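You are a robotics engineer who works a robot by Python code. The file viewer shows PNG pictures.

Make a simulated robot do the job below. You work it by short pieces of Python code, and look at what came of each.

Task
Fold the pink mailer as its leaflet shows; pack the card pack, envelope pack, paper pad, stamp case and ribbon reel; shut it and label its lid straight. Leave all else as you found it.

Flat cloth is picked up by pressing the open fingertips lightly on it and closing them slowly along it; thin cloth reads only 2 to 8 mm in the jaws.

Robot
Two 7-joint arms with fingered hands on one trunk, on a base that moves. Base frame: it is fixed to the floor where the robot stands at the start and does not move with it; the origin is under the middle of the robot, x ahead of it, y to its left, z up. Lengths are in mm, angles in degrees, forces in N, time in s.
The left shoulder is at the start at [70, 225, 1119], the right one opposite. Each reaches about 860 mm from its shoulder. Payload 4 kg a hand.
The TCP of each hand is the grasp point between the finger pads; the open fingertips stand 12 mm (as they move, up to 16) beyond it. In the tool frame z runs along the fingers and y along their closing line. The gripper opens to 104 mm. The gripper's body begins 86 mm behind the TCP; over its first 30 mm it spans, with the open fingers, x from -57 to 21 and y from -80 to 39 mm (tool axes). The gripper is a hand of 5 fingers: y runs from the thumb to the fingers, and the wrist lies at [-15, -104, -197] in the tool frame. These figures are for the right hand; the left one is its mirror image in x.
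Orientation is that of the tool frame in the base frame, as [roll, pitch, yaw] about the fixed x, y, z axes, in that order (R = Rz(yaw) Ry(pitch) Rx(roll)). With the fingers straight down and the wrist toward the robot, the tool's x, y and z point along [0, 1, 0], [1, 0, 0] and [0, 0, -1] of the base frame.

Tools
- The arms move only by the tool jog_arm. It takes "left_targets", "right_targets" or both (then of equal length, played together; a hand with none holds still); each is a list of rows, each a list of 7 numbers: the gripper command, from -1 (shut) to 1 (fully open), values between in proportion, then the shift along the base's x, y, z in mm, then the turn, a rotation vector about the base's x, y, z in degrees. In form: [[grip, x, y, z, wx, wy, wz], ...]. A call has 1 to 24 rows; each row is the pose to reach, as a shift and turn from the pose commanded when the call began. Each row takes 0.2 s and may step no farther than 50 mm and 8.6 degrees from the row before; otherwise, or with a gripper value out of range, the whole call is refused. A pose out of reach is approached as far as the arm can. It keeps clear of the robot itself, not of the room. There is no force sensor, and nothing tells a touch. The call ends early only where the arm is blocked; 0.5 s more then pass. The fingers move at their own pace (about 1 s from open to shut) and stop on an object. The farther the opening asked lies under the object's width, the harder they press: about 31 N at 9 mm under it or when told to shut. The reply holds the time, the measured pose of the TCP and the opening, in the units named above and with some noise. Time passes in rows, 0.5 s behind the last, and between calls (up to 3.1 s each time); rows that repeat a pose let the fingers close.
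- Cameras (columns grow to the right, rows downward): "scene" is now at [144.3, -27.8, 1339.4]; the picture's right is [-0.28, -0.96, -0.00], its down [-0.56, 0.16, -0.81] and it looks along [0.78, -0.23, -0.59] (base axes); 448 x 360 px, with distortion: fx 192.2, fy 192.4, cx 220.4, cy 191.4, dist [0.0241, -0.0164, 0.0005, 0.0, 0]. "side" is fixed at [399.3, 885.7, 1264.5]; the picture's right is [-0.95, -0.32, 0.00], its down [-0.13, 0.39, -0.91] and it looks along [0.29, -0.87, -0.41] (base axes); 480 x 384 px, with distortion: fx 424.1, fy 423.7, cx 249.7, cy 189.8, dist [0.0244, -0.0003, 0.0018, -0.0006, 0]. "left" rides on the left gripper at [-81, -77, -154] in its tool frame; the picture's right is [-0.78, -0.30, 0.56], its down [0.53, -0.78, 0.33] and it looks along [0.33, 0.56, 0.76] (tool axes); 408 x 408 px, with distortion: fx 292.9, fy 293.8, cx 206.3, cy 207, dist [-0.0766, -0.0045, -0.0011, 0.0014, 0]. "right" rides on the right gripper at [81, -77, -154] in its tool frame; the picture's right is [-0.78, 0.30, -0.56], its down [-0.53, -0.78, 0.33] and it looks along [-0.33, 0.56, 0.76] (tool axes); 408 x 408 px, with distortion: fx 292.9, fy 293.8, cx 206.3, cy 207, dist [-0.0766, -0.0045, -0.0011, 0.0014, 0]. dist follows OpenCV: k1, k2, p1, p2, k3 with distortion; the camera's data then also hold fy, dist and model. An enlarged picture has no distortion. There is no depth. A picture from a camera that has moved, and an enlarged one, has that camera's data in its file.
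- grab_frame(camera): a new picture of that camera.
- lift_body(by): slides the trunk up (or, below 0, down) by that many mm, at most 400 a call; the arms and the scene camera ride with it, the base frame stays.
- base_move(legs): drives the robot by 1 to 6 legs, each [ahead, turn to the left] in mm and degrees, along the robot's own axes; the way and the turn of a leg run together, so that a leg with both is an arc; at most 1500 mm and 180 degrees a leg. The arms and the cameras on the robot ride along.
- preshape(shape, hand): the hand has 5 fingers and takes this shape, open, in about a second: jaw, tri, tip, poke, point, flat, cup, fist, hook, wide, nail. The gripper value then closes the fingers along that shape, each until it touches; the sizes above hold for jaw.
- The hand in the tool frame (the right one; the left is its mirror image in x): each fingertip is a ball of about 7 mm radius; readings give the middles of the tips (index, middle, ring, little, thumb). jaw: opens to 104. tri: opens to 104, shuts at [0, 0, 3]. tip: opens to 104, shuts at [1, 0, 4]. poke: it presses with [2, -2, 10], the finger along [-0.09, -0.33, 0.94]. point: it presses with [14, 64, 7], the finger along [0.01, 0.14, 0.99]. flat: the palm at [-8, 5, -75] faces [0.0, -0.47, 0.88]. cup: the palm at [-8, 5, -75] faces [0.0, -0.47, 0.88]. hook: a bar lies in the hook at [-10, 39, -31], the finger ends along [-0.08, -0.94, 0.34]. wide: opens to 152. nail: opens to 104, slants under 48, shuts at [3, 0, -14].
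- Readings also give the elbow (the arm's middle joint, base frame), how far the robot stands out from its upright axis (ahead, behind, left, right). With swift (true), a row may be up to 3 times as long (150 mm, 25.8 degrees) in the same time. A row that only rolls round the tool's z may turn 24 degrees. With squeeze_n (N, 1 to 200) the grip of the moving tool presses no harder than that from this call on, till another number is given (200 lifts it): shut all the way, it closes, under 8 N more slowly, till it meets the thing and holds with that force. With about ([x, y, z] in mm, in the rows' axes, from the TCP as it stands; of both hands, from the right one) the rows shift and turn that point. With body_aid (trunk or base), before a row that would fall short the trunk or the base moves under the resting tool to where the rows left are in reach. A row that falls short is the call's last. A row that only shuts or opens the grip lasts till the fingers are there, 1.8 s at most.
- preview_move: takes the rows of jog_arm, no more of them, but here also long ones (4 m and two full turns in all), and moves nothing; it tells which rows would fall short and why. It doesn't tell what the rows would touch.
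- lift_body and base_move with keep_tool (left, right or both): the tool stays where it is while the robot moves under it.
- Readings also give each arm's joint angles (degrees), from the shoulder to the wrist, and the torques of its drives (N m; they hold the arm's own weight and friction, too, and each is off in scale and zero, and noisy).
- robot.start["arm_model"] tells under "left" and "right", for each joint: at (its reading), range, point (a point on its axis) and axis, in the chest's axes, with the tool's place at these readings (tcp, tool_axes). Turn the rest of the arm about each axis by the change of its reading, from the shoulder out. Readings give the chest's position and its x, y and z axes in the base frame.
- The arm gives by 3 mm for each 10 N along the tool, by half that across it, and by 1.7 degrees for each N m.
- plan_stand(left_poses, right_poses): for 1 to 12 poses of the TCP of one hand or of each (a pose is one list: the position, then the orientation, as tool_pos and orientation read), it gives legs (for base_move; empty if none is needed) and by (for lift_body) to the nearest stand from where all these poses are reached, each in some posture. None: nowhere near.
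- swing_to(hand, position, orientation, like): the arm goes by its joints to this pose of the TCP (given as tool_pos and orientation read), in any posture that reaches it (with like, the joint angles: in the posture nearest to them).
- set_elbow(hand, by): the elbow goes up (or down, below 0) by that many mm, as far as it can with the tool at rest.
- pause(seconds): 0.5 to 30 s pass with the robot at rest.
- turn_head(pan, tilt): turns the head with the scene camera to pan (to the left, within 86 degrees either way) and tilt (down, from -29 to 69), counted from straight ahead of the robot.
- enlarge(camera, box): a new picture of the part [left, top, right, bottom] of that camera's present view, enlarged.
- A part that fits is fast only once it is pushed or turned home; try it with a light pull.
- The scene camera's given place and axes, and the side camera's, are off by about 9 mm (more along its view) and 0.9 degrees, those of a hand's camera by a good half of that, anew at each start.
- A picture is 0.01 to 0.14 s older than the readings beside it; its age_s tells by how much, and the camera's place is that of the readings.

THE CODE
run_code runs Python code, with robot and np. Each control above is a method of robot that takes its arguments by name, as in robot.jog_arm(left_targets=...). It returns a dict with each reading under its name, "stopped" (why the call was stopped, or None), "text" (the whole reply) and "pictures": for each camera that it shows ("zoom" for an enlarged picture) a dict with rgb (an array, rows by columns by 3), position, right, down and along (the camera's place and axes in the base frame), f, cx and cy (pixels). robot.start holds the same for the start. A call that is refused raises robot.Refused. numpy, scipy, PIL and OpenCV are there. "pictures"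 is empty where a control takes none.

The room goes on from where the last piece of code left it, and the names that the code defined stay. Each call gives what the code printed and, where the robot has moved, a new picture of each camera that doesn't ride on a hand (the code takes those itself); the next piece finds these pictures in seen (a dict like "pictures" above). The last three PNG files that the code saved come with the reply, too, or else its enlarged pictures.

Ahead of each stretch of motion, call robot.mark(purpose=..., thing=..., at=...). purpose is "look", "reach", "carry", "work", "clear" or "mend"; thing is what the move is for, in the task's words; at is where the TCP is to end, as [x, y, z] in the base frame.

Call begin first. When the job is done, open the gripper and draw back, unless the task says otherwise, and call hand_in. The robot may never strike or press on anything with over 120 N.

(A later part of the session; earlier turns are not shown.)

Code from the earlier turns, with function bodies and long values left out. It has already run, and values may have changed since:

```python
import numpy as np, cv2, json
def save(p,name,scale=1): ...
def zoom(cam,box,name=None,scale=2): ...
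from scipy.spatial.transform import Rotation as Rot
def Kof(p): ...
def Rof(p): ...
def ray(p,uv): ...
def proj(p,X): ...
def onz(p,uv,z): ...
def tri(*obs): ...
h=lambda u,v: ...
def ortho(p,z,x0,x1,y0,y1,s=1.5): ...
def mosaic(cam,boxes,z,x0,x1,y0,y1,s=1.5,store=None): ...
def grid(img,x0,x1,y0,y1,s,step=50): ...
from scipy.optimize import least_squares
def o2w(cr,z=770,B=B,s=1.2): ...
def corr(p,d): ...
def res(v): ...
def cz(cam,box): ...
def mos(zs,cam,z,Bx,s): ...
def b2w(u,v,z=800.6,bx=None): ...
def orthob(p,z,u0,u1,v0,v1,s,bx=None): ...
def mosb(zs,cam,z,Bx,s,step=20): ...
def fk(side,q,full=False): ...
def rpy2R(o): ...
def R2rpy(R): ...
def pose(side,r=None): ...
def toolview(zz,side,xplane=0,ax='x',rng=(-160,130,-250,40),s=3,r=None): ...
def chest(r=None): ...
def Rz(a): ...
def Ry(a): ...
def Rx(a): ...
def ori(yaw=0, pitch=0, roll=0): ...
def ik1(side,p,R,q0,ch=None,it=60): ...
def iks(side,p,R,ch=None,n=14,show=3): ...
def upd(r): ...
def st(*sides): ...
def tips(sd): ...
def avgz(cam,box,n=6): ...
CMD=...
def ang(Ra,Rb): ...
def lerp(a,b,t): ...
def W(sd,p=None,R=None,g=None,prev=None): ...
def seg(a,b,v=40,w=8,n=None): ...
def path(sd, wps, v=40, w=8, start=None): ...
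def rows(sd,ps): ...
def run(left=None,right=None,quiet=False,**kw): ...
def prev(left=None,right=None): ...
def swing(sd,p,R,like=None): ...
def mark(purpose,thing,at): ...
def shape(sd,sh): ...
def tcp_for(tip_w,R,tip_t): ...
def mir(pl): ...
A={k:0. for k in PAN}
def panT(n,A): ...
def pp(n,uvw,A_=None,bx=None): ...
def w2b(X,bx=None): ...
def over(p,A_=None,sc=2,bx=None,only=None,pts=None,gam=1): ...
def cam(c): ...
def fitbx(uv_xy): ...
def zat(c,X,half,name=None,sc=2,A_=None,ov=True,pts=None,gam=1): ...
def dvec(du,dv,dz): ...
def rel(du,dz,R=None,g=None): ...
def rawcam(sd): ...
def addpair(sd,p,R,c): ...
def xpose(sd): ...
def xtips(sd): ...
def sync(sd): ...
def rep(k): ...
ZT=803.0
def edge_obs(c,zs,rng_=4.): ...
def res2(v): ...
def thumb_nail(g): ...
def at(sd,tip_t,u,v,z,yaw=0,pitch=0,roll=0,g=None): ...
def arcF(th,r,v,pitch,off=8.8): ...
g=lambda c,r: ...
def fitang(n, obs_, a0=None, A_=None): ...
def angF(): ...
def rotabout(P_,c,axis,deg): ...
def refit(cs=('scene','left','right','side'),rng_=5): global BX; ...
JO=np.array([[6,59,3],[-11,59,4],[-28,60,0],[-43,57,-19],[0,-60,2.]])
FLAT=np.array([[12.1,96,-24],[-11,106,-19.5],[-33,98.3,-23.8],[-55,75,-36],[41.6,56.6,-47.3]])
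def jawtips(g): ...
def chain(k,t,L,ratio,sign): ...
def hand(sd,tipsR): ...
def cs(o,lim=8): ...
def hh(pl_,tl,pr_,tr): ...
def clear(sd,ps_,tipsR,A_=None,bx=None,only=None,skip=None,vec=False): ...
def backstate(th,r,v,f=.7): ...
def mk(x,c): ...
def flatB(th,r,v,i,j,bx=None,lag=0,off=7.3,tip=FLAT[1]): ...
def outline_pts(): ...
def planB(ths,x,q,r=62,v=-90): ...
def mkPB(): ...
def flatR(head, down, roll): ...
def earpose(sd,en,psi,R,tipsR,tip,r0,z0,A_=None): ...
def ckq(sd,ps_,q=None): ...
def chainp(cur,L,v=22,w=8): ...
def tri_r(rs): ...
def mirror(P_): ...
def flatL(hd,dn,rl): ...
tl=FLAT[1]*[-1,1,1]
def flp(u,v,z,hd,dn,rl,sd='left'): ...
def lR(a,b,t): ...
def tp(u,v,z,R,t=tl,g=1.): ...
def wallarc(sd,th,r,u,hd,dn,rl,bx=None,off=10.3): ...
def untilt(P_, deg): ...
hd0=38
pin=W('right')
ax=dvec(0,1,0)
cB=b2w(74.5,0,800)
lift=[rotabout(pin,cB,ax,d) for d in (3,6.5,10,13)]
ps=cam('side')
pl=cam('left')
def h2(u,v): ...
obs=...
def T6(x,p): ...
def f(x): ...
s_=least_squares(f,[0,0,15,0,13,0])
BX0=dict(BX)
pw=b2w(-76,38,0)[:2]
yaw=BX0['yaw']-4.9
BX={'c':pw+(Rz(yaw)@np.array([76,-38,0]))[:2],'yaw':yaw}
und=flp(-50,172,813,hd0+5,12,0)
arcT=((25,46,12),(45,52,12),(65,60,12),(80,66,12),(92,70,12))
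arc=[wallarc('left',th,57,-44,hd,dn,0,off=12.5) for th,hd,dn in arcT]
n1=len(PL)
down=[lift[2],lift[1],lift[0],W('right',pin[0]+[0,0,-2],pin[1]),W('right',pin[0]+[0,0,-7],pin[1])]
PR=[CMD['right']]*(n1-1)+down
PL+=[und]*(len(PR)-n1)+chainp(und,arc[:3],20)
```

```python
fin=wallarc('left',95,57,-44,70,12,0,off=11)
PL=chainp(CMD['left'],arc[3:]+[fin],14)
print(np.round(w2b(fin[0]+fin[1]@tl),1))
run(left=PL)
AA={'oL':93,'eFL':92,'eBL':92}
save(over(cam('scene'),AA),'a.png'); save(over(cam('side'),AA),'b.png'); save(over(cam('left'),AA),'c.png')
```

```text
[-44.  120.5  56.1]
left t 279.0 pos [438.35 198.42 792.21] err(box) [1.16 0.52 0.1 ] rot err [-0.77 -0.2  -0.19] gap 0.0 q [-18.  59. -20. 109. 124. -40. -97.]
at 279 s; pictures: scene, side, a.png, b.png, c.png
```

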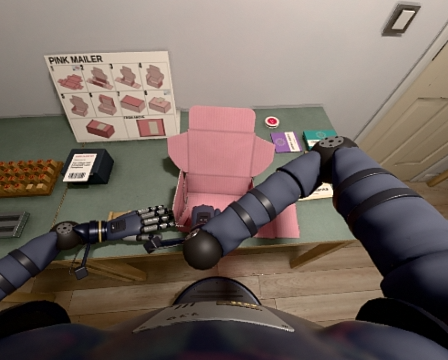

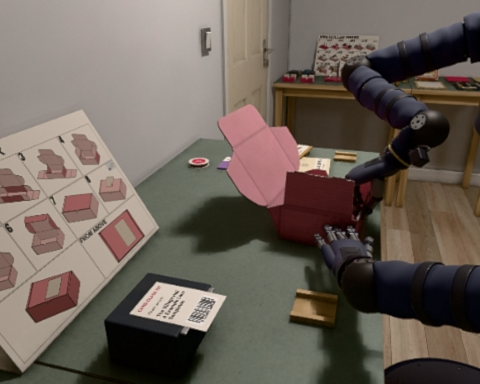

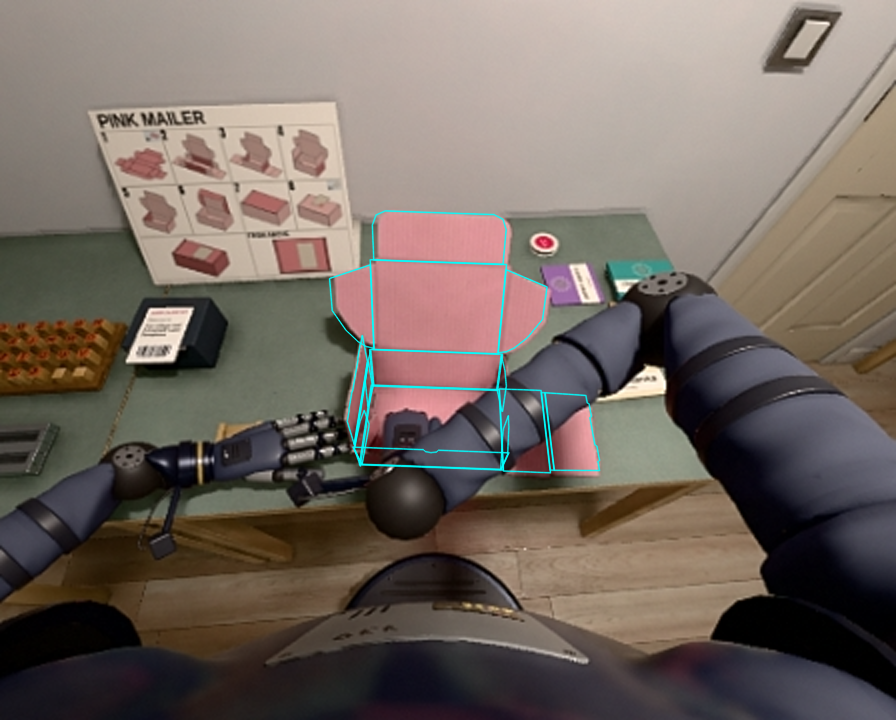

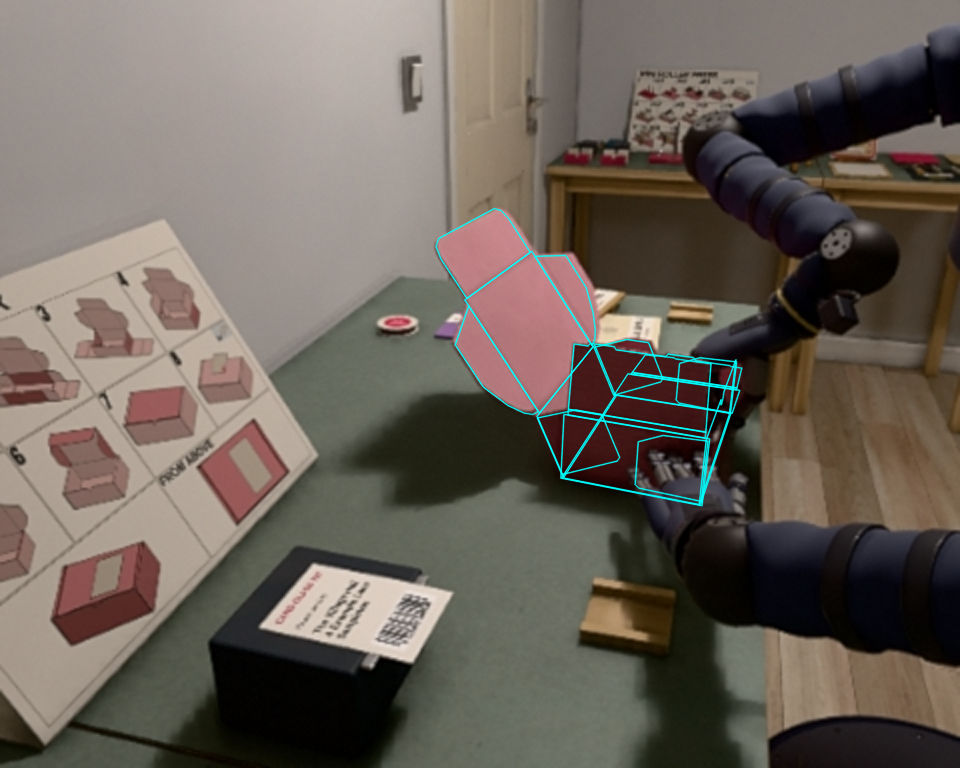

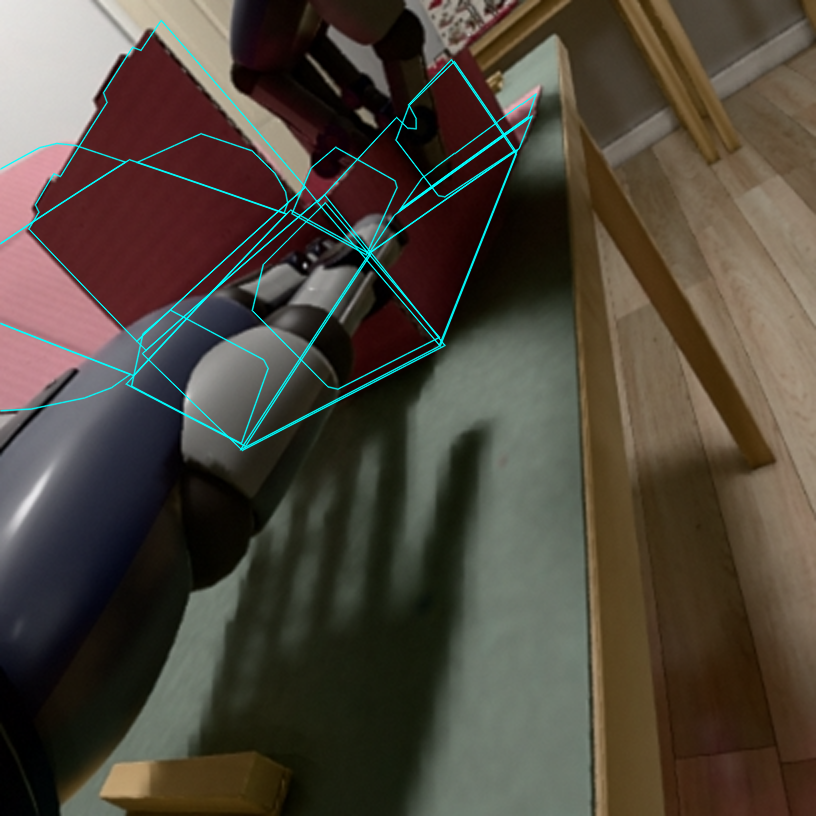

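```python
def jawpose(sd,fa,fz,ta,tz,u=-10,bx=None):
    # finger tip and thumb tip in (inward from crease, height over base)
    sv=1 if sd=='left' else -1
    d=np.array([fa-ta,fz-tz]); L_=np.linalg.norm(d); g_=np.clip((L_-15)/52-1,-1,1); ph=np.degrees(np.arctan2(d[1],d[0]))
    T_=jawtips(g_); tt=T_[4].copy()+[0,0,4*(1-g_**2)]
    P_=at(sd,tt,u,sv*(116-ta),ZT+tz,-90*sv,ph,0,g_); return P_
def jt(g_): return jawtips(g_)+[0,0,4*(1-g_**2)]
A['oL']=50
shp=at('left',[0,0,0],-14,116+188,ZT+82,-88,44,0,1.)
V=[flp(-44,165,ZT+50,70,12,0),flp(-44,215,ZT+48,74,8,0),flp(-36,246,ZT+80,80,0,0),shp]
PL=chainp(CMD['left'],V,30)
for P_ in PL: print(np.round(w2b(P_[0]+P_[1]@tl)),cs(clear('left',P_,FLAT),14))
print('jaw',cs(clear('left',shp,JO),30))
earp=at('right',[0,0,4],42,-115,ZT+55,95,0,0,0.)
over_=W('right',earp[0]+[0,0,52],earp[1],0.)
r0=W('right'); r1=W('right',r0[0]+[0,0,7],None,-.2); r2=W('right',r0[0]+dvec(6,-6,62),lR(r0[1],earp[1],.08),0.)
PR=[r0]*2+[lerp(r0,r1,.5),r1]+chainp(r1,[r2],30)+chainp(r2,[over_],30)
for P_ in PR[3:]: print('R',np.round(w2b(P_[0])),cs(clear('right',P_,jt(P_[2])),14))
print(cs(clear('right',earp,jt(0.)),14))
hold=rotabout(earp,b2w(74.5,0,801.5),dvec(0,1,0),-26)
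prev(left=PL,right=PR+seg(over_,earp)+seg(earp,hold))
for ok,q in ckq('right',PR+seg(over_,earp)+seg(earp,hold))[3::2]: print('  ',ok,q)
```

```text
[-44. 143.  53.] eFL:14(middletip) oL:-6(ringtip) sL:-7(ringtip) iL:-8(middle)
[-44. 165.  50.] oL:-4(middletip) sL:-2(indextip) iL:-2(indextip)
[-44. 190.  49.] 
[-44. 215.  48.] 
[-40. 230.  64.] 
[-36. 246.  80.] 
[-27. 245. 102.] 
[-18. 244. 125.] 
[-10. 243. 147.] 
[ -1. 242. 170.] 
jaw things:21(thumbtip)
R [-77.  38.  50.] 
R [-74.  35.  77.] 
R [-71.  32. 105.] 
R [-61.  19. 106.] 
R [-50.   5. 106.] 
R [-40.  -8. 107.] 
R [-30. -22. 107.] 
R [-20. -35. 108.] 
R [ -9. -48. 108.] 
R [  1. -62. 109.] 
R [ 11. -75. 109.] 
R [ 21. -88. 110.] 
R [  32. -102.  110.] 
R [  42. -115.  111.] 

every row is in reach
   True [  71.    5. -113.  124.   28. -102.  121.]
   True [  78.    9. -108.  131.   34. -100.  114.]
   True [  84.   21. -112.  135.   31.  -82.  100.]
   True [  90.   32. -116.  134.   31.  -61.   82.]
   True [  98.   39. -123.  130.   39.  -39.   61.]
   True [ 112.   36. -140.  123.   59.  -15.   35.]
   True [ 104.   44. -129.  114.  113.  -26.  -38.]
   True [  96.   45. -123.  107.  120.  -33.  -55.]
   True [  96.   44. -130.  111.  108.  -22.  -49.]
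   True [  92.   48. -129.  120.   50.  -19.   -5.]
at 279 s; pictures: scene, side
```

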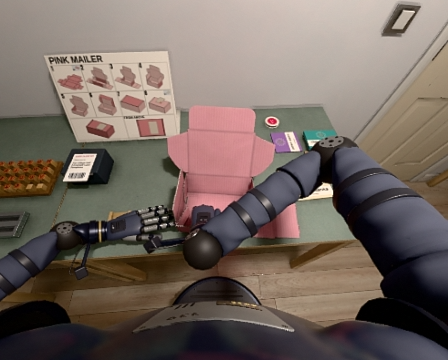

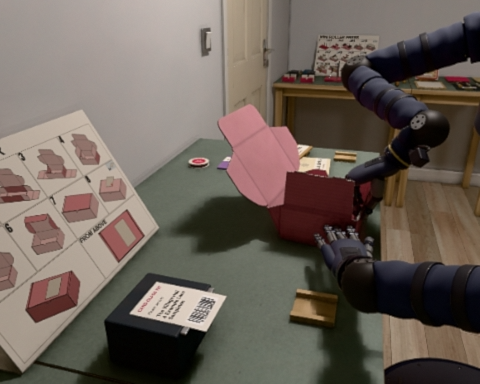

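```python
mark('reach','pink mailer: right back ear (hold) and left inner panel',over_[0])
run(left=PL,right=PR)
shape('left','jaw')
A.update({'F':85,'eFL':80,'eBL':80})
save(over(cam('scene')),'a.png'); save(over(cam('side')),'b.png'); save(over(cam('right')),'c.png')
```

```text
left t 283.2 pos [510.97 300.51 884.92] err(box) [-0.48 -1.92 -0.08] rot err [ 0.   -0.14 -0.42] gap 0.0 q [   9.   56.  -18.   77.  139.  -90. -103.]
right t 283.2 pos [ 548.53 -116.14  915.7 ] err(box) [1.27 2.75 1.7 ] rot err [ 0.12 -0.17  0.26] gap 51.7 q [  99.   46. -122.  109.  120.  -36.  -54.]
at 284 s; pictures: scene, side, a.png, b.png, c.png
```

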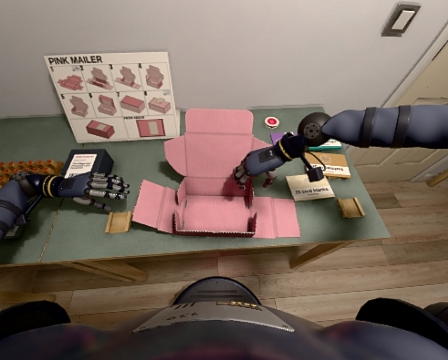

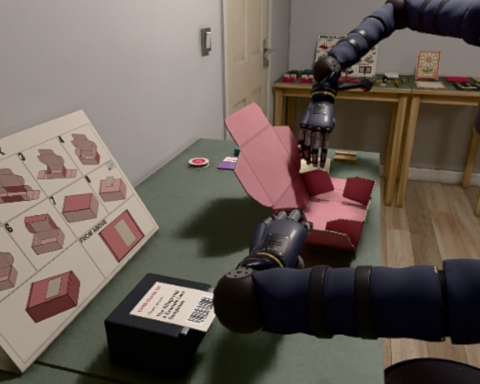

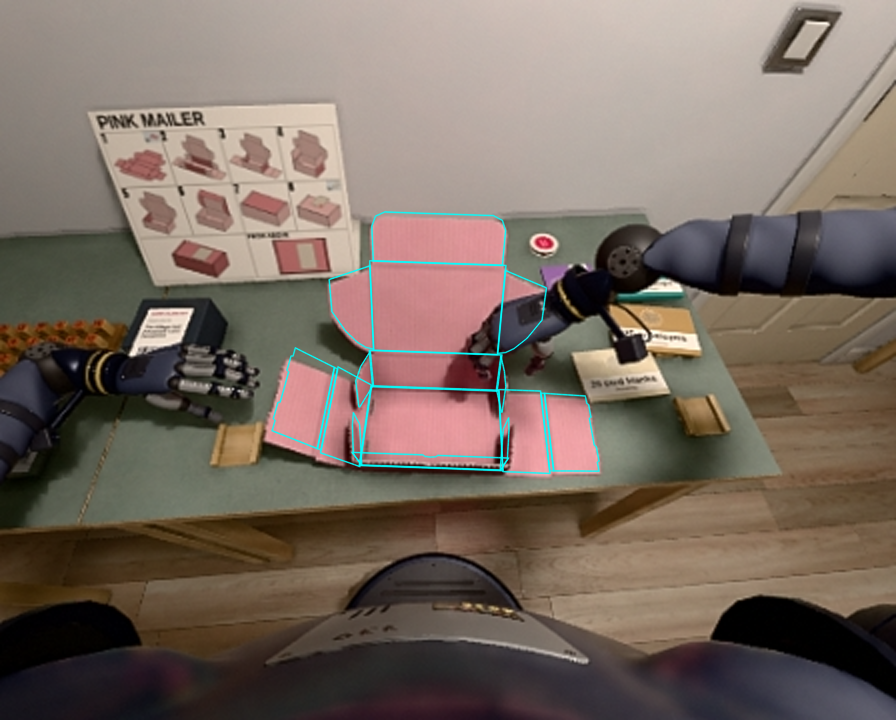

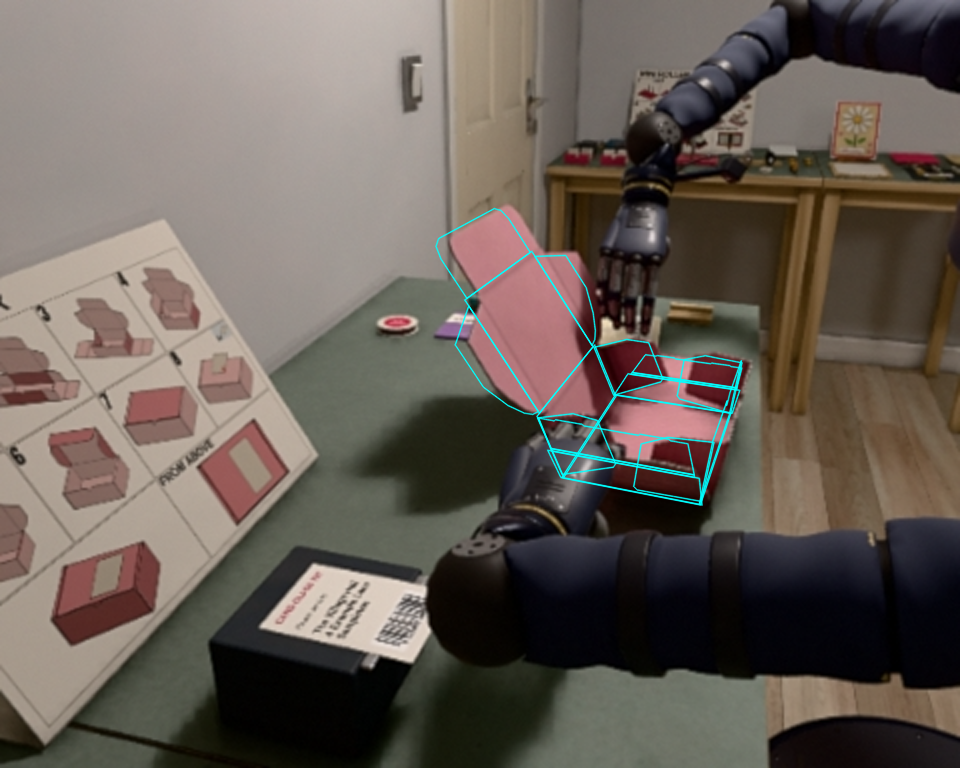

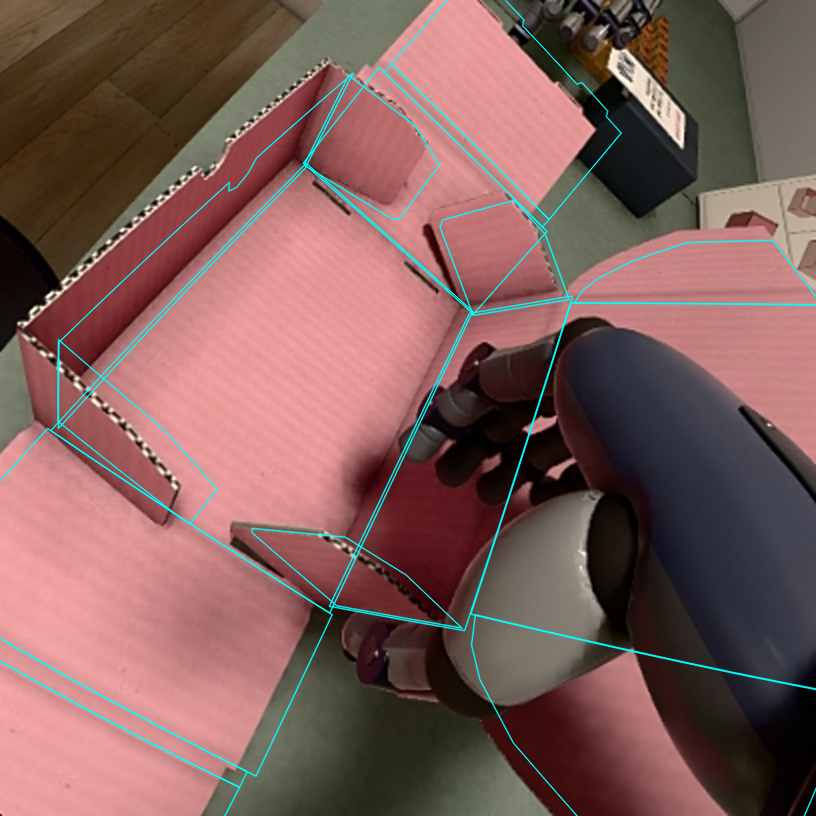

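```python
def fitall(obs_,names_,box=True,apply=True):
    global BX
    def un(x): return ({'c':x[:2],'yaw':x[2]} if box else BX),dict(zip(names_,x[3:]))
    def f(x):
        bx,AA=un(x); out=[]
        for p,px,pn,pt in obs_:
            o,v_=ray(p,px); X=pp(pn,pt,AA,bx)
            if np.ndim(pt)==1: out+=list(np.cross(X-o,v_))
            else:
                nn=np.cross(X[1]-X[0],v_); out.append((X[0]-o)@nn/np.linalg.norm(nn))
        return np.array(out+list(1e-3*(x-x0)))
    x0=np.array([*BX['c'],BX['yaw']]+[A[k] for k in names_],float)
    s_=least_squares(f,x0,loss='soft_l1',f_scale=1.5); bx,AA=un(s_.x)
    res=[]
    for p,px,pn,pt in obs_:
        o,v_=ray(p,px); X=pp(pn,pt,AA,bx)
        if np.ndim(pt)==1: res.append(np.linalg.norm(np.cross(X-o,v_)))
        else: nn=np.cross(X[1]-X[0],v_); res.append((X[0]-o)@nn/np.linalg.norm(nn))
    print('BX',np.round(s_.x[:3],1),{k:round(v_,1) for k,v_ in AA.items()},'res',np.round(res,1))
    if apply:
        if box: BX=bx
        A.update(AA)
pr=cam('right'); pc=cam('scene'); ps=cam('side')
ob=[(pr,h2(314,183),'base',(-55,109.5)),(pr,h2(350,213),'base',(-24,109.5)),(pr,h2(405,263),'base',(24,109.5)),(pr,h2(439,292),'base',(55,109.5)),
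(pr,h2(234,770),'oR',(76,-191.5)),(pr,h2(40,422),'oR',(-76,-117)),(pr,h2(313,603),'oR',((76,-116),(76,-191))),
(pr,h2(328,62),'F',(-149.5,113,-1.5)),(pr,h2(20,328),'F',(-149.5,-113,-1.5)),
(pr,h2(593,129),'iL',(69,271)),(pr,h2(363,72),'oL',(-76,191.5)),
(pr,h2(232,524),'eBR',(81,-183,-1.5)),(pr,h2(325,535),'eBR',(132,-183,-1.5)),(pr,h2(167,524),'eFR',(-81,-183,-1.5)),(pr,h2(178,485),'eFR',(-132,-183,-1.5)),
(pr,h2(432,211),'eBL',(81,183,-1.5)),(pr,h2(505,195),'eBL',(132,183,-1.5)),(pr,h2(391,205),'eFL',(-81,183,-1.5)),(pr,h2(424,150),'eFL',(-132,183,-1.5)),
(pc,h2(598,475),'iR',(-69,-271)),(pc,h2(264,443),'iL',(-69,271)),(pc,h2(291,357),'iL',(69,271))]
fitall(ob,['F','B','oL','eBR','eFR','eBL','eFL'])
save(over(cam('scene')),'a.png'); save(over(cam('side')),'b.png'); save(over(cam('right')),'c.png')
```

```text
BX [502.4  -4.1  -2.6] {'F': np.float64(82.6), 'B': np.float64(64.2), 'oL': np.float64(41.1), 'eBR': np.float64(88.3), 'eFR': np.float64(81.5), 'eBL': np.float64(81.4), 'eFL': np.float64(79.5)} res [1.3 0.8 0.2 0.5 2.2 5.8 3.2 2.8 1.4 2.4 5.2 0.5 0.6 1.1 0.7 0.9 1.3 1.  2.  4.6 3.1 5.5]
at 284 s; pictures: a.png, b.png, c.png
```

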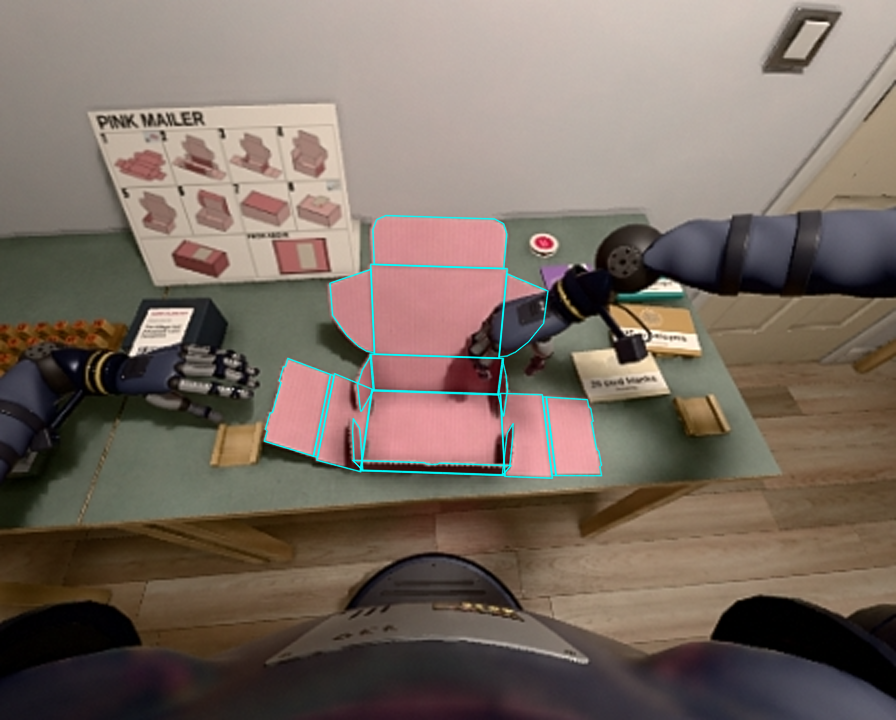

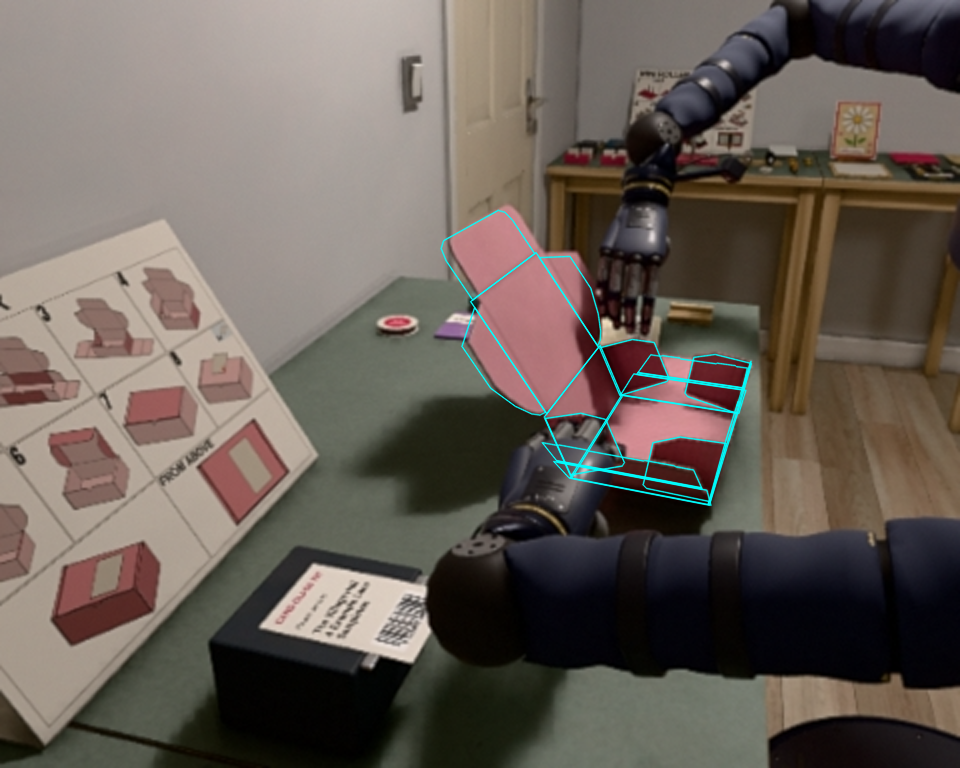

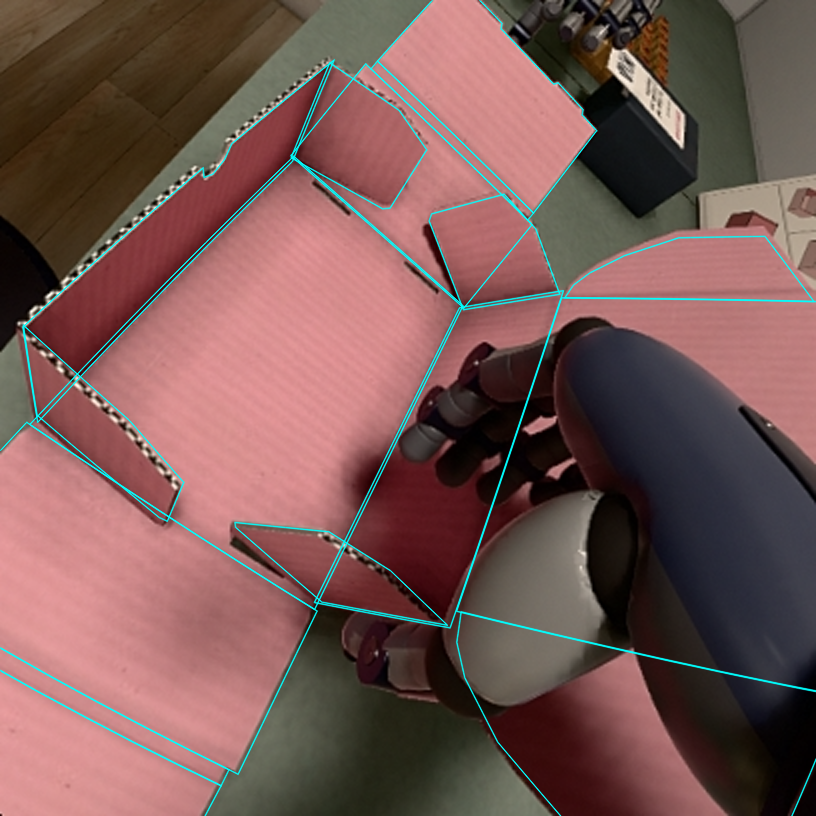

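```python
def rollposes(sd,u=-10,th0=41):
    s1='L' if sd=='left' else 'R'; sv=1 if sd=='left' else -1; out=[]; AAs=[]
    # early: solve the shift so that the fingers just touch
    for th,bend,rho,tz,ph in ((th0,0,58,25,57),(54,6,58,30,58),(66,15,58,36,59),(78,27,59,40,60),(86,38,61,41,60)):
        AA={'o'+s1:th,'s'+s1:bend/2,'i'+s1:bend/2}
        c=w2b(pp('i'+s1,(u,sv*(198+rho),-10.3),AA)); fa=116-sv*c[1]; fz=c[2]
        ta=fa-min((fz-tz),119*np.sin(np.radians(ph)))/np.tan(np.radians(ph)); tz_=max(tz,fz-119*np.sin(np.radians(ph)))
        da=-30
        for k in range(30):
            P_=jawpose(sd,fa+da,fz,ta+da,tz_,u); o=clear(sd,P_,jt(P_[2]),AA,only=['o'+s1,'s'+s1,'i'+s1]); d=min(o[n+s1][0] for n in 'osi')
            if d<.2: break
            da+=min(d,5)
        out.append(P_); AAs.append(AA)
    for bend,rho,tz in ((48,62,40),(68,61,40),(90,59,40),(112,57,38),(135,54,36),(152,50,34),(166,47,32),(180,45,30)):
        AA={'o'+s1:90,'s'+s1:bend/2,'i'+s1:bend/2}
        c=w2b(pp('i'+s1,(u,sv*(198+rho),-10.3),AA))
        out.append(jawpose(sd,116-sv*c[1],c[2],-8.8,tz,u)); AAs.append(AA)
    return out,AAs
RP,RA=rollposes('left')
def showroll(sd,RP,RA):
    s1='L' if sd=='left' else 'R'
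    for P_,AA in zip(RP,RA):
        T_=jt(P_[2])*([-1,1,1] if sd=='left' else 1); f_=w2b(P_[0]+P_[1]@T_[1]); t_=w2b(P_[0]+P_[1]@T_[4])
        print(AA['o'+s1],AA['s'+s1]*2,'g%.2f'%P_[2],'pitch %.0f'%np.degrees(np.arcsin(P_[1][2,1])),'f',np.round(f_),'t',np.round(t_),cs(clear(sd,P_,jt(P_[2]),{**AA,'B':90,'eFL':90,'eBL':90,'eFR':90,'eBR':90}),9))
showroll('left',RP,RA)
S0=W('left',RP[0][0]+dvec(0,22,-2),RP[0][1],RP[0][2])
PL=chainp(CMD['left'],[S0]+RP,25); prev(left=PL)
for ok,q in ckq('left',PL)[::3]: print('  ',ok,q)
```

```text
41 0.0 g0.06 pitch 57 f [  1. 233.  83.] t [-10. 272.  25.] things:9(thumbtip) iL:0(middletip)
54 6.0 g0.55 pitch 58 f [  1. 200. 110.] t [-10. 252.  30.] iL:0(middletip)
66 15.0 g0.81 pitch 59 f [  1. 166. 129.] t [-10. 224.  36.] iL:0(middletip)
78 27.0 g0.89 pitch 60 f [  1. 125. 137.] t [-10. 183.  40.] iL:0(middletip)
86 38.0 g0.81 pitch 60 f [  1.  93. 135.] t [-10. 150.  41.] iL:0(middletip)
90 48.0 g0.67 pitch 60 f [  1.  72. 127.] t [-10. 125.  40.] eFL:3(thumbtip) oL:0(thumbtip) iL:-2(middletip)
90 68.0 g0.56 pitch 47 f [  1.  58. 109.] t [-10. 125.  40.] eFL:3(thumbtip) oL:-0(thumbtip) iL:-2(middletip)
90 90.0 g0.38 pitch 33 f [ 1. 51. 86.] t [-10. 125.  40.] eFL:3(thumbtip) oL:0(thumbtip) iL:-1(middletip)
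90 112.0 g0.16 pitch 21 f [ 1. 54. 63.] t [-10. 125.  38.] eFL:3(thumbtip) oL:0(thumbtip) iL:-1(middletip)
90 135.0 g-0.14 pitch 8 f [ 1. 65. 43.] t [-10. 125.  36.] eFL:3(thumbtip) oL:0(thumbtip) sL:7(thumb) iL:-1(middletip)
90 152.0 g-0.40 pitch 2 f [ 1. 78. 34.] t [-10. 125.  34.] eFL:3(thumbtip) oL:0(thumbtip) sL:6(thumb) iL:-1(middletip)
90 166.0 g-0.61 pitch -1 f [ 1. 90. 30.] t [-10. 125.  32.] eFL:3(thumbtip) oL:0(thumbtip) sL:8(thumb) iL:-0(middletip)
90 180.0 g-0.82 pitch -2 f [  1. 101.  28.] t [-10. 125.  30.] eFL:3(thumbtip) eBL:4(middletip) oL:0(thumbtip) iL:-0(middletip)
every row is in reach
   True [  10.   51.  -19.   72.  141.  -94. -106.]
   True [   9.   46.  -20.   73.  143.  -92. -107.]
   True [   7.   44.  -20.   82.  143.  -85. -104.]
   True [   7.   41.  -23.   88.  140.  -78. -102.]
   True [  8.  40. -27.  94. 132. -68. -97.]
   True [ 16.  47. -37. 105. 114. -58. -78.]
   True [ 27.  48. -48. 111.  92. -58. -56.]
   True [ 34.  46. -55. 114.  76. -66. -41.]
at 284 s; pictures: scene, side
```

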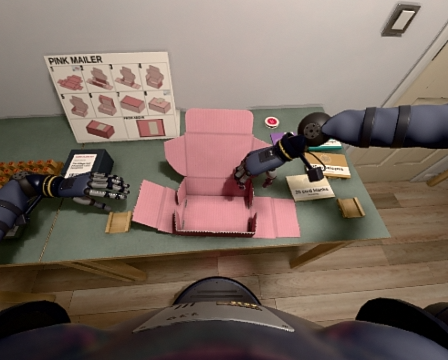

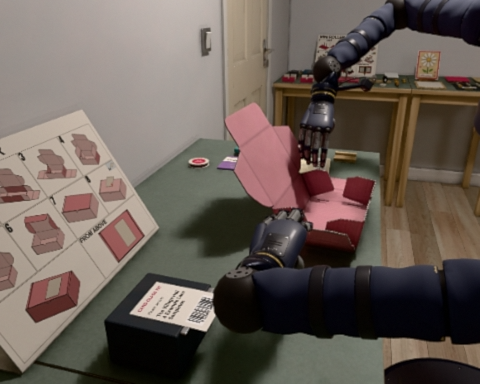

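```python
wr=S0[0]+S0[1]@np.array([15,-104,-197]); print('wrist',wr, np.linalg.norm(wr-np.clip(wr,[590,410,800],[735,517,875])))
earp=at('right',[0,0,4],42,-116.5,ZT+55,94,0,0,0.)
cB=b2w(74.5,0,801.5); ax=dvec(0,1,0)
PR=chainp(CMD['right'],[W('right',earp[0]+[0,0,36],earp[1],0.),earp],20)
PR+=[W('right',earp[0],earp[1],g_) for g_ in (-.6,-1,-1,-1)]
e1=W('right',earp[0],earp[1],-1.)
rot=[rotabout(e1,cB,ax,-d) for d in (5,10,15,20,24,27)]
hold=W('right',rot[-1][0]+[0,0,-4],rot[-1][1],-1.)
PR+=rot+[hold]
PL=seg(CMD['left'],S0,10)
mark('work','pink mailer: hold back wall upright by its ear',hold[0])
if prev(left=PL,right=PR): run(left=PL,right=PR)
AA={'B':90}
save(over(cam('scene'),AA),'a.png'); save(over(cam('side'),AA),'b.png'); save(over(cam('right'),AA),'c.png')
```

```text
wrist [530.25 497.16 879.36] 59.90983132609611
every row is in reach
left t 289.6 pos [506.36 273.41 858.66] err(box) [ 1.3  -2.74 -0.63] rot err [ 0.04 -0.3  -0.31] gap 54.8 q [  12.   47.  -21.   65.  143.  -98. -110.]
right t 289.6 pos [ 514.39 -119.55  841.93] err(box) [-0.9   1.74  5.28] rot err [ 0.25 -0.46  0.13] gap 1.4 q [  72.   57. -112.  126.   31.  -28.   -3.]
at 290 s; pictures: scene, side, a.png, b.png, c.png
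```

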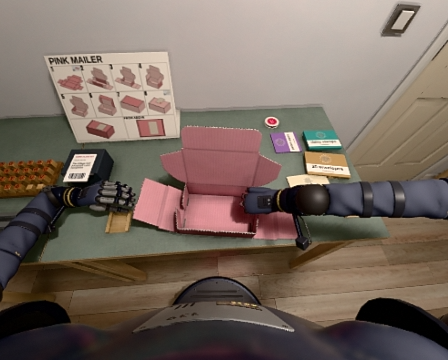

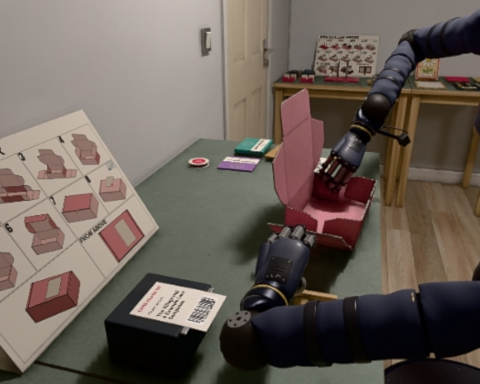

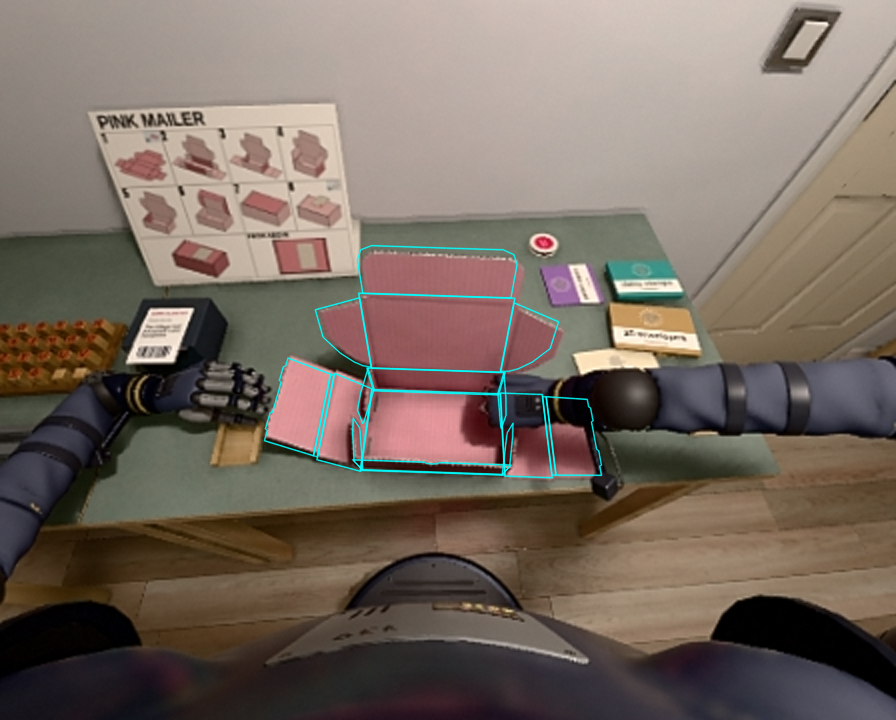

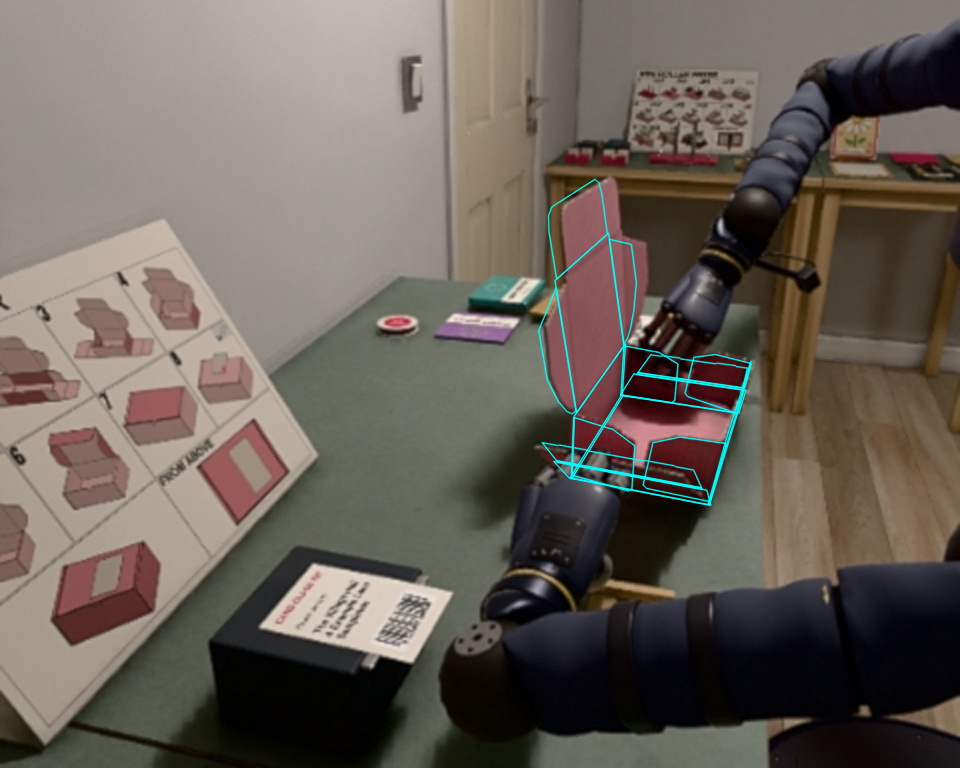

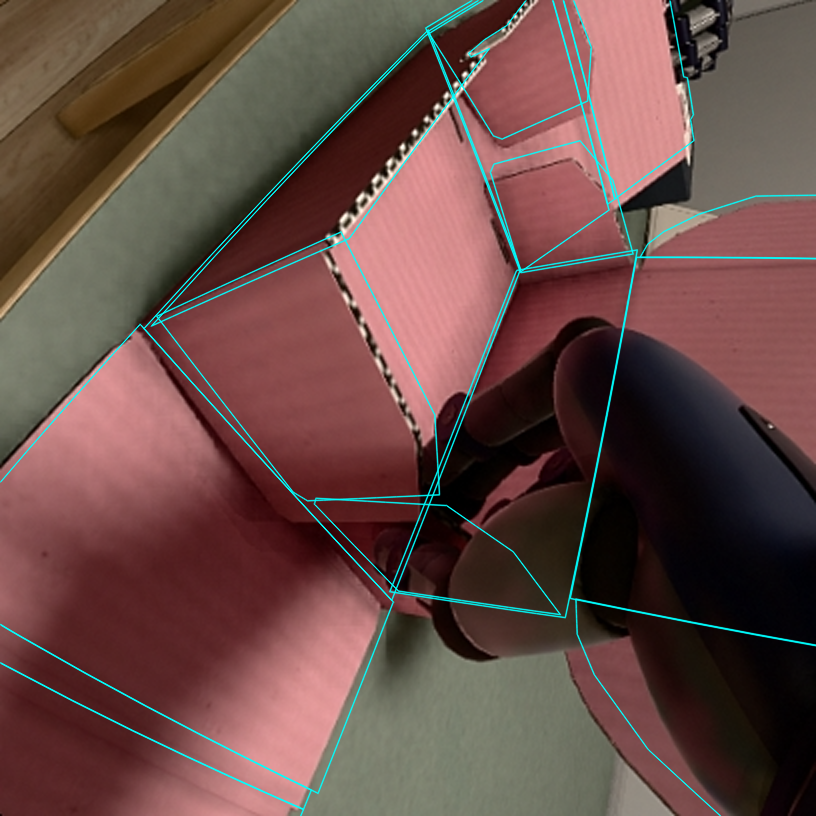

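```python
A['B']=90
z1=zat('right',b2w(10,115,830),60,'a.png',ov=True); z2=zat('scene',b2w(0,130,830),40,'b.png',ov=True); save(over(cam('left')),'c.png')
print(type(z1), z1['rgb'].shape if isinstance(z1,dict) else None)
```

```text
<class 'dict'> (408, 408, 3)
at 290 s; pictures: a.png, b.png, c.png
```

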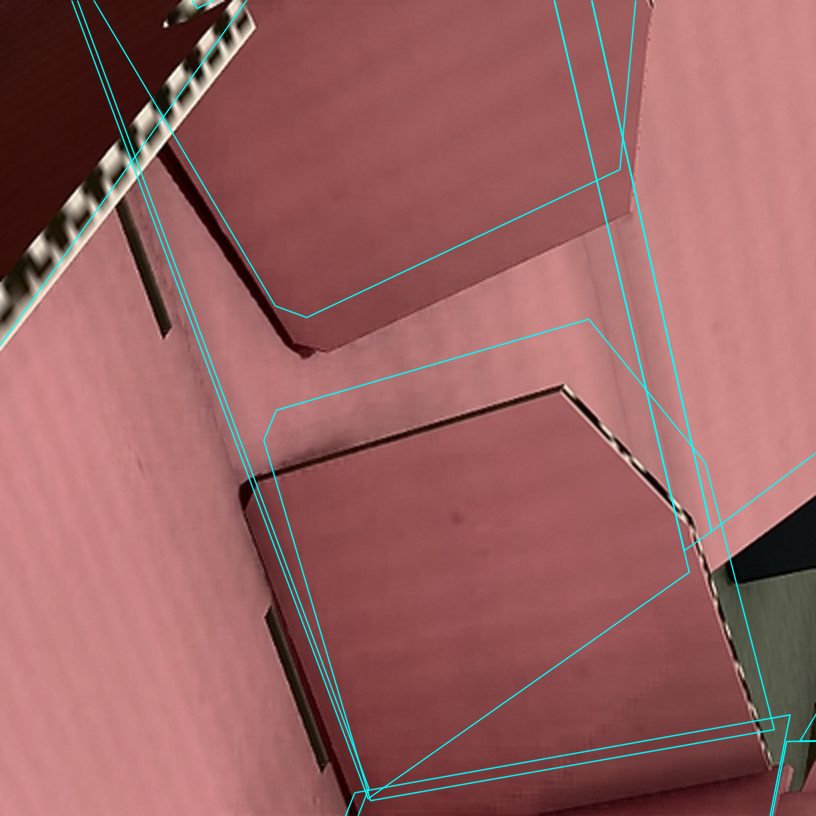

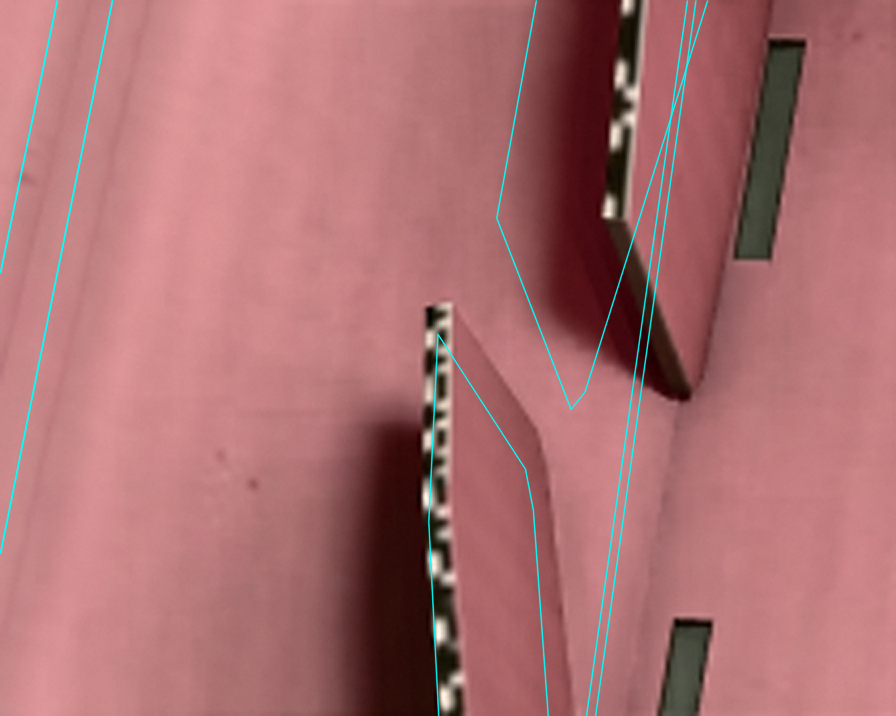

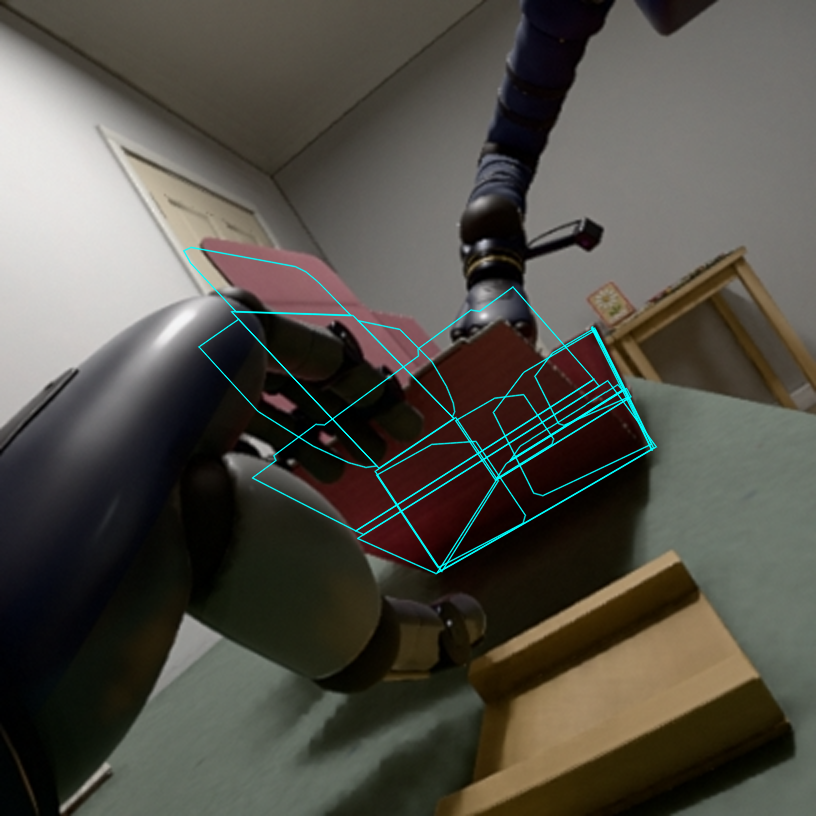

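```python
pr=cam('right'); pl=cam('left')
ob=[(z2,h2(787,41),'base',(55,109.5)),(z2,h2(753,259),'base',(24,109.5)),(z2,h2(693,620),'base',(-24,109.5)),
(z1,h2(167,335),'base',(-24,109.5)),(z1,h2(269,610),'base',(24,109.5)),(z1,h2(323,770),'base',(55,109.5)),
(z2,h2(615,218),'eBL',(132,183,-1.5)),(z1,h2(565,387),'eBL',(132,183,-1.5)),(z2,h2(438,305),'eFL',(-132,183,-1.5)),(z1,h2(631,211),'eFL',(-132,183,0)),
(pr,h2(297,789),'oR',(76,-191.5)),(pr,h2(381,606),'oR',((76,-116),(76,-191))),(pr,h2(20,455),'oR',((-76,-116),(-76,-191))),
(pl,h2(500,322),'iL',(-69,271,-1.5))]
fitall(ob,['F','B','oL','eBL','eFL'])
RP,RA=rollposes('left',th0=A['oL'])
showroll('left',RP[:2],RA[:2])
print(cs(clear('left',CMD['left'],jt(CMD['left'][2])),20), np.round(w2b(xtips('left'))))
```

```text
BX [503.3  -8.9  -4.7] {'F': np.float64(82.1), 'B': np.float64(92.0), 'oL': np.float64(37.6), 'eBL': np.float64(89.2), 'eFL': np.float64(76.9)} res [ 1.2  0.9  0.8  1.5  0.6  0.9  1.   0.9  1.1  0.9  6.8  2.  -4.1  0.4]
37.640736655275944 0.0 g-0.10 pitch 57 f [  1. 239.  76.] t [-10. 274.  25.] things:4(wrist) iL:0(middletip)
54 6.0 g0.55 pitch 58 f [  1. 200. 110.] t [-10. 252.  30.] iL:0(middletip)
table:19(thumbtip) things:5(thumbtip) iL:14(indextip) [[-26. 260.  82.]
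 [ -8. 260.  83.]
 [  8. 263.  86.]
 [ 22. 273.  94.]
 [-21. 298.  25.]]
at 290 s; pictures: none, as the robot has not moved
```

```python
def yawtip(sd,P_,d):
    t=jt(P_[2])[1]*([-1,1,1] if sd=='left' else 1); return rotabout(P_,P_[0]+P_[1]@t,[0,0,1],d)
RP2=[yawtip('left',P_,d) for P_,d in zip(RP,[5,5,4,3,2,1]+[0]*7)]
showroll('left',RP2[:6],RA[:6])
s0=W('left',RP2[0][0]+dvec(0,12,0),RP2[0][1],RP2[0][2])
PL=chainp(CMD['left'],[s0]+RP2[:6],18)
mark('work','pink mailer: roll left inner panel',RP2[-1][0])
if prev(left=PL): run(left=PL)
AA=RA[5]|{'eFL':90,'eBL':90}
save(over(cam('scene'),AA),'a.png'); save(over(cam('left'),AA),'b.png'); save(over(cam('right'),AA),'c.png')
```

```text
37.640736655275944 0.0 g-0.10 pitch 57 f [  1. 239.  76.] t [-13. 273.  25.] iL:0(middletip)
54 6.0 g0.55 pitch 58 f [  1. 200. 110.] t [-14. 251.  30.] iL:-1(indextip)
66 15.0 g0.81 pitch 59 f [  1. 166. 129.] t [-14. 223.  36.] iL:-0(indextip)
78 27.0 g0.89 pitch 60 f [  1. 125. 137.] t [-13. 183.  40.] iL:0(middletip)
86 38.0 g0.81 pitch 60 f [  1.  93. 135.] t [-12. 149.  41.] iL:0(middletip)
90 48.0 g0.67 pitch 60 f [  1.  72. 127.] t [-11. 125.  40.] eFL:3(thumbtip) oL:-0(thumbtip) iL:-2(middletip)
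every row is in reach
left t 292.8 pos [503.03  94.59 888.98] err(box) [ 1.72  0.8  -0.64] rot err [ 0.12 -0.44 -0.42] gap 85.3 q [  10.   37.  -27.   88.  136.  -74. -100.]
at 293 s; pictures: scene, side, a.png, b.png, c.png
```

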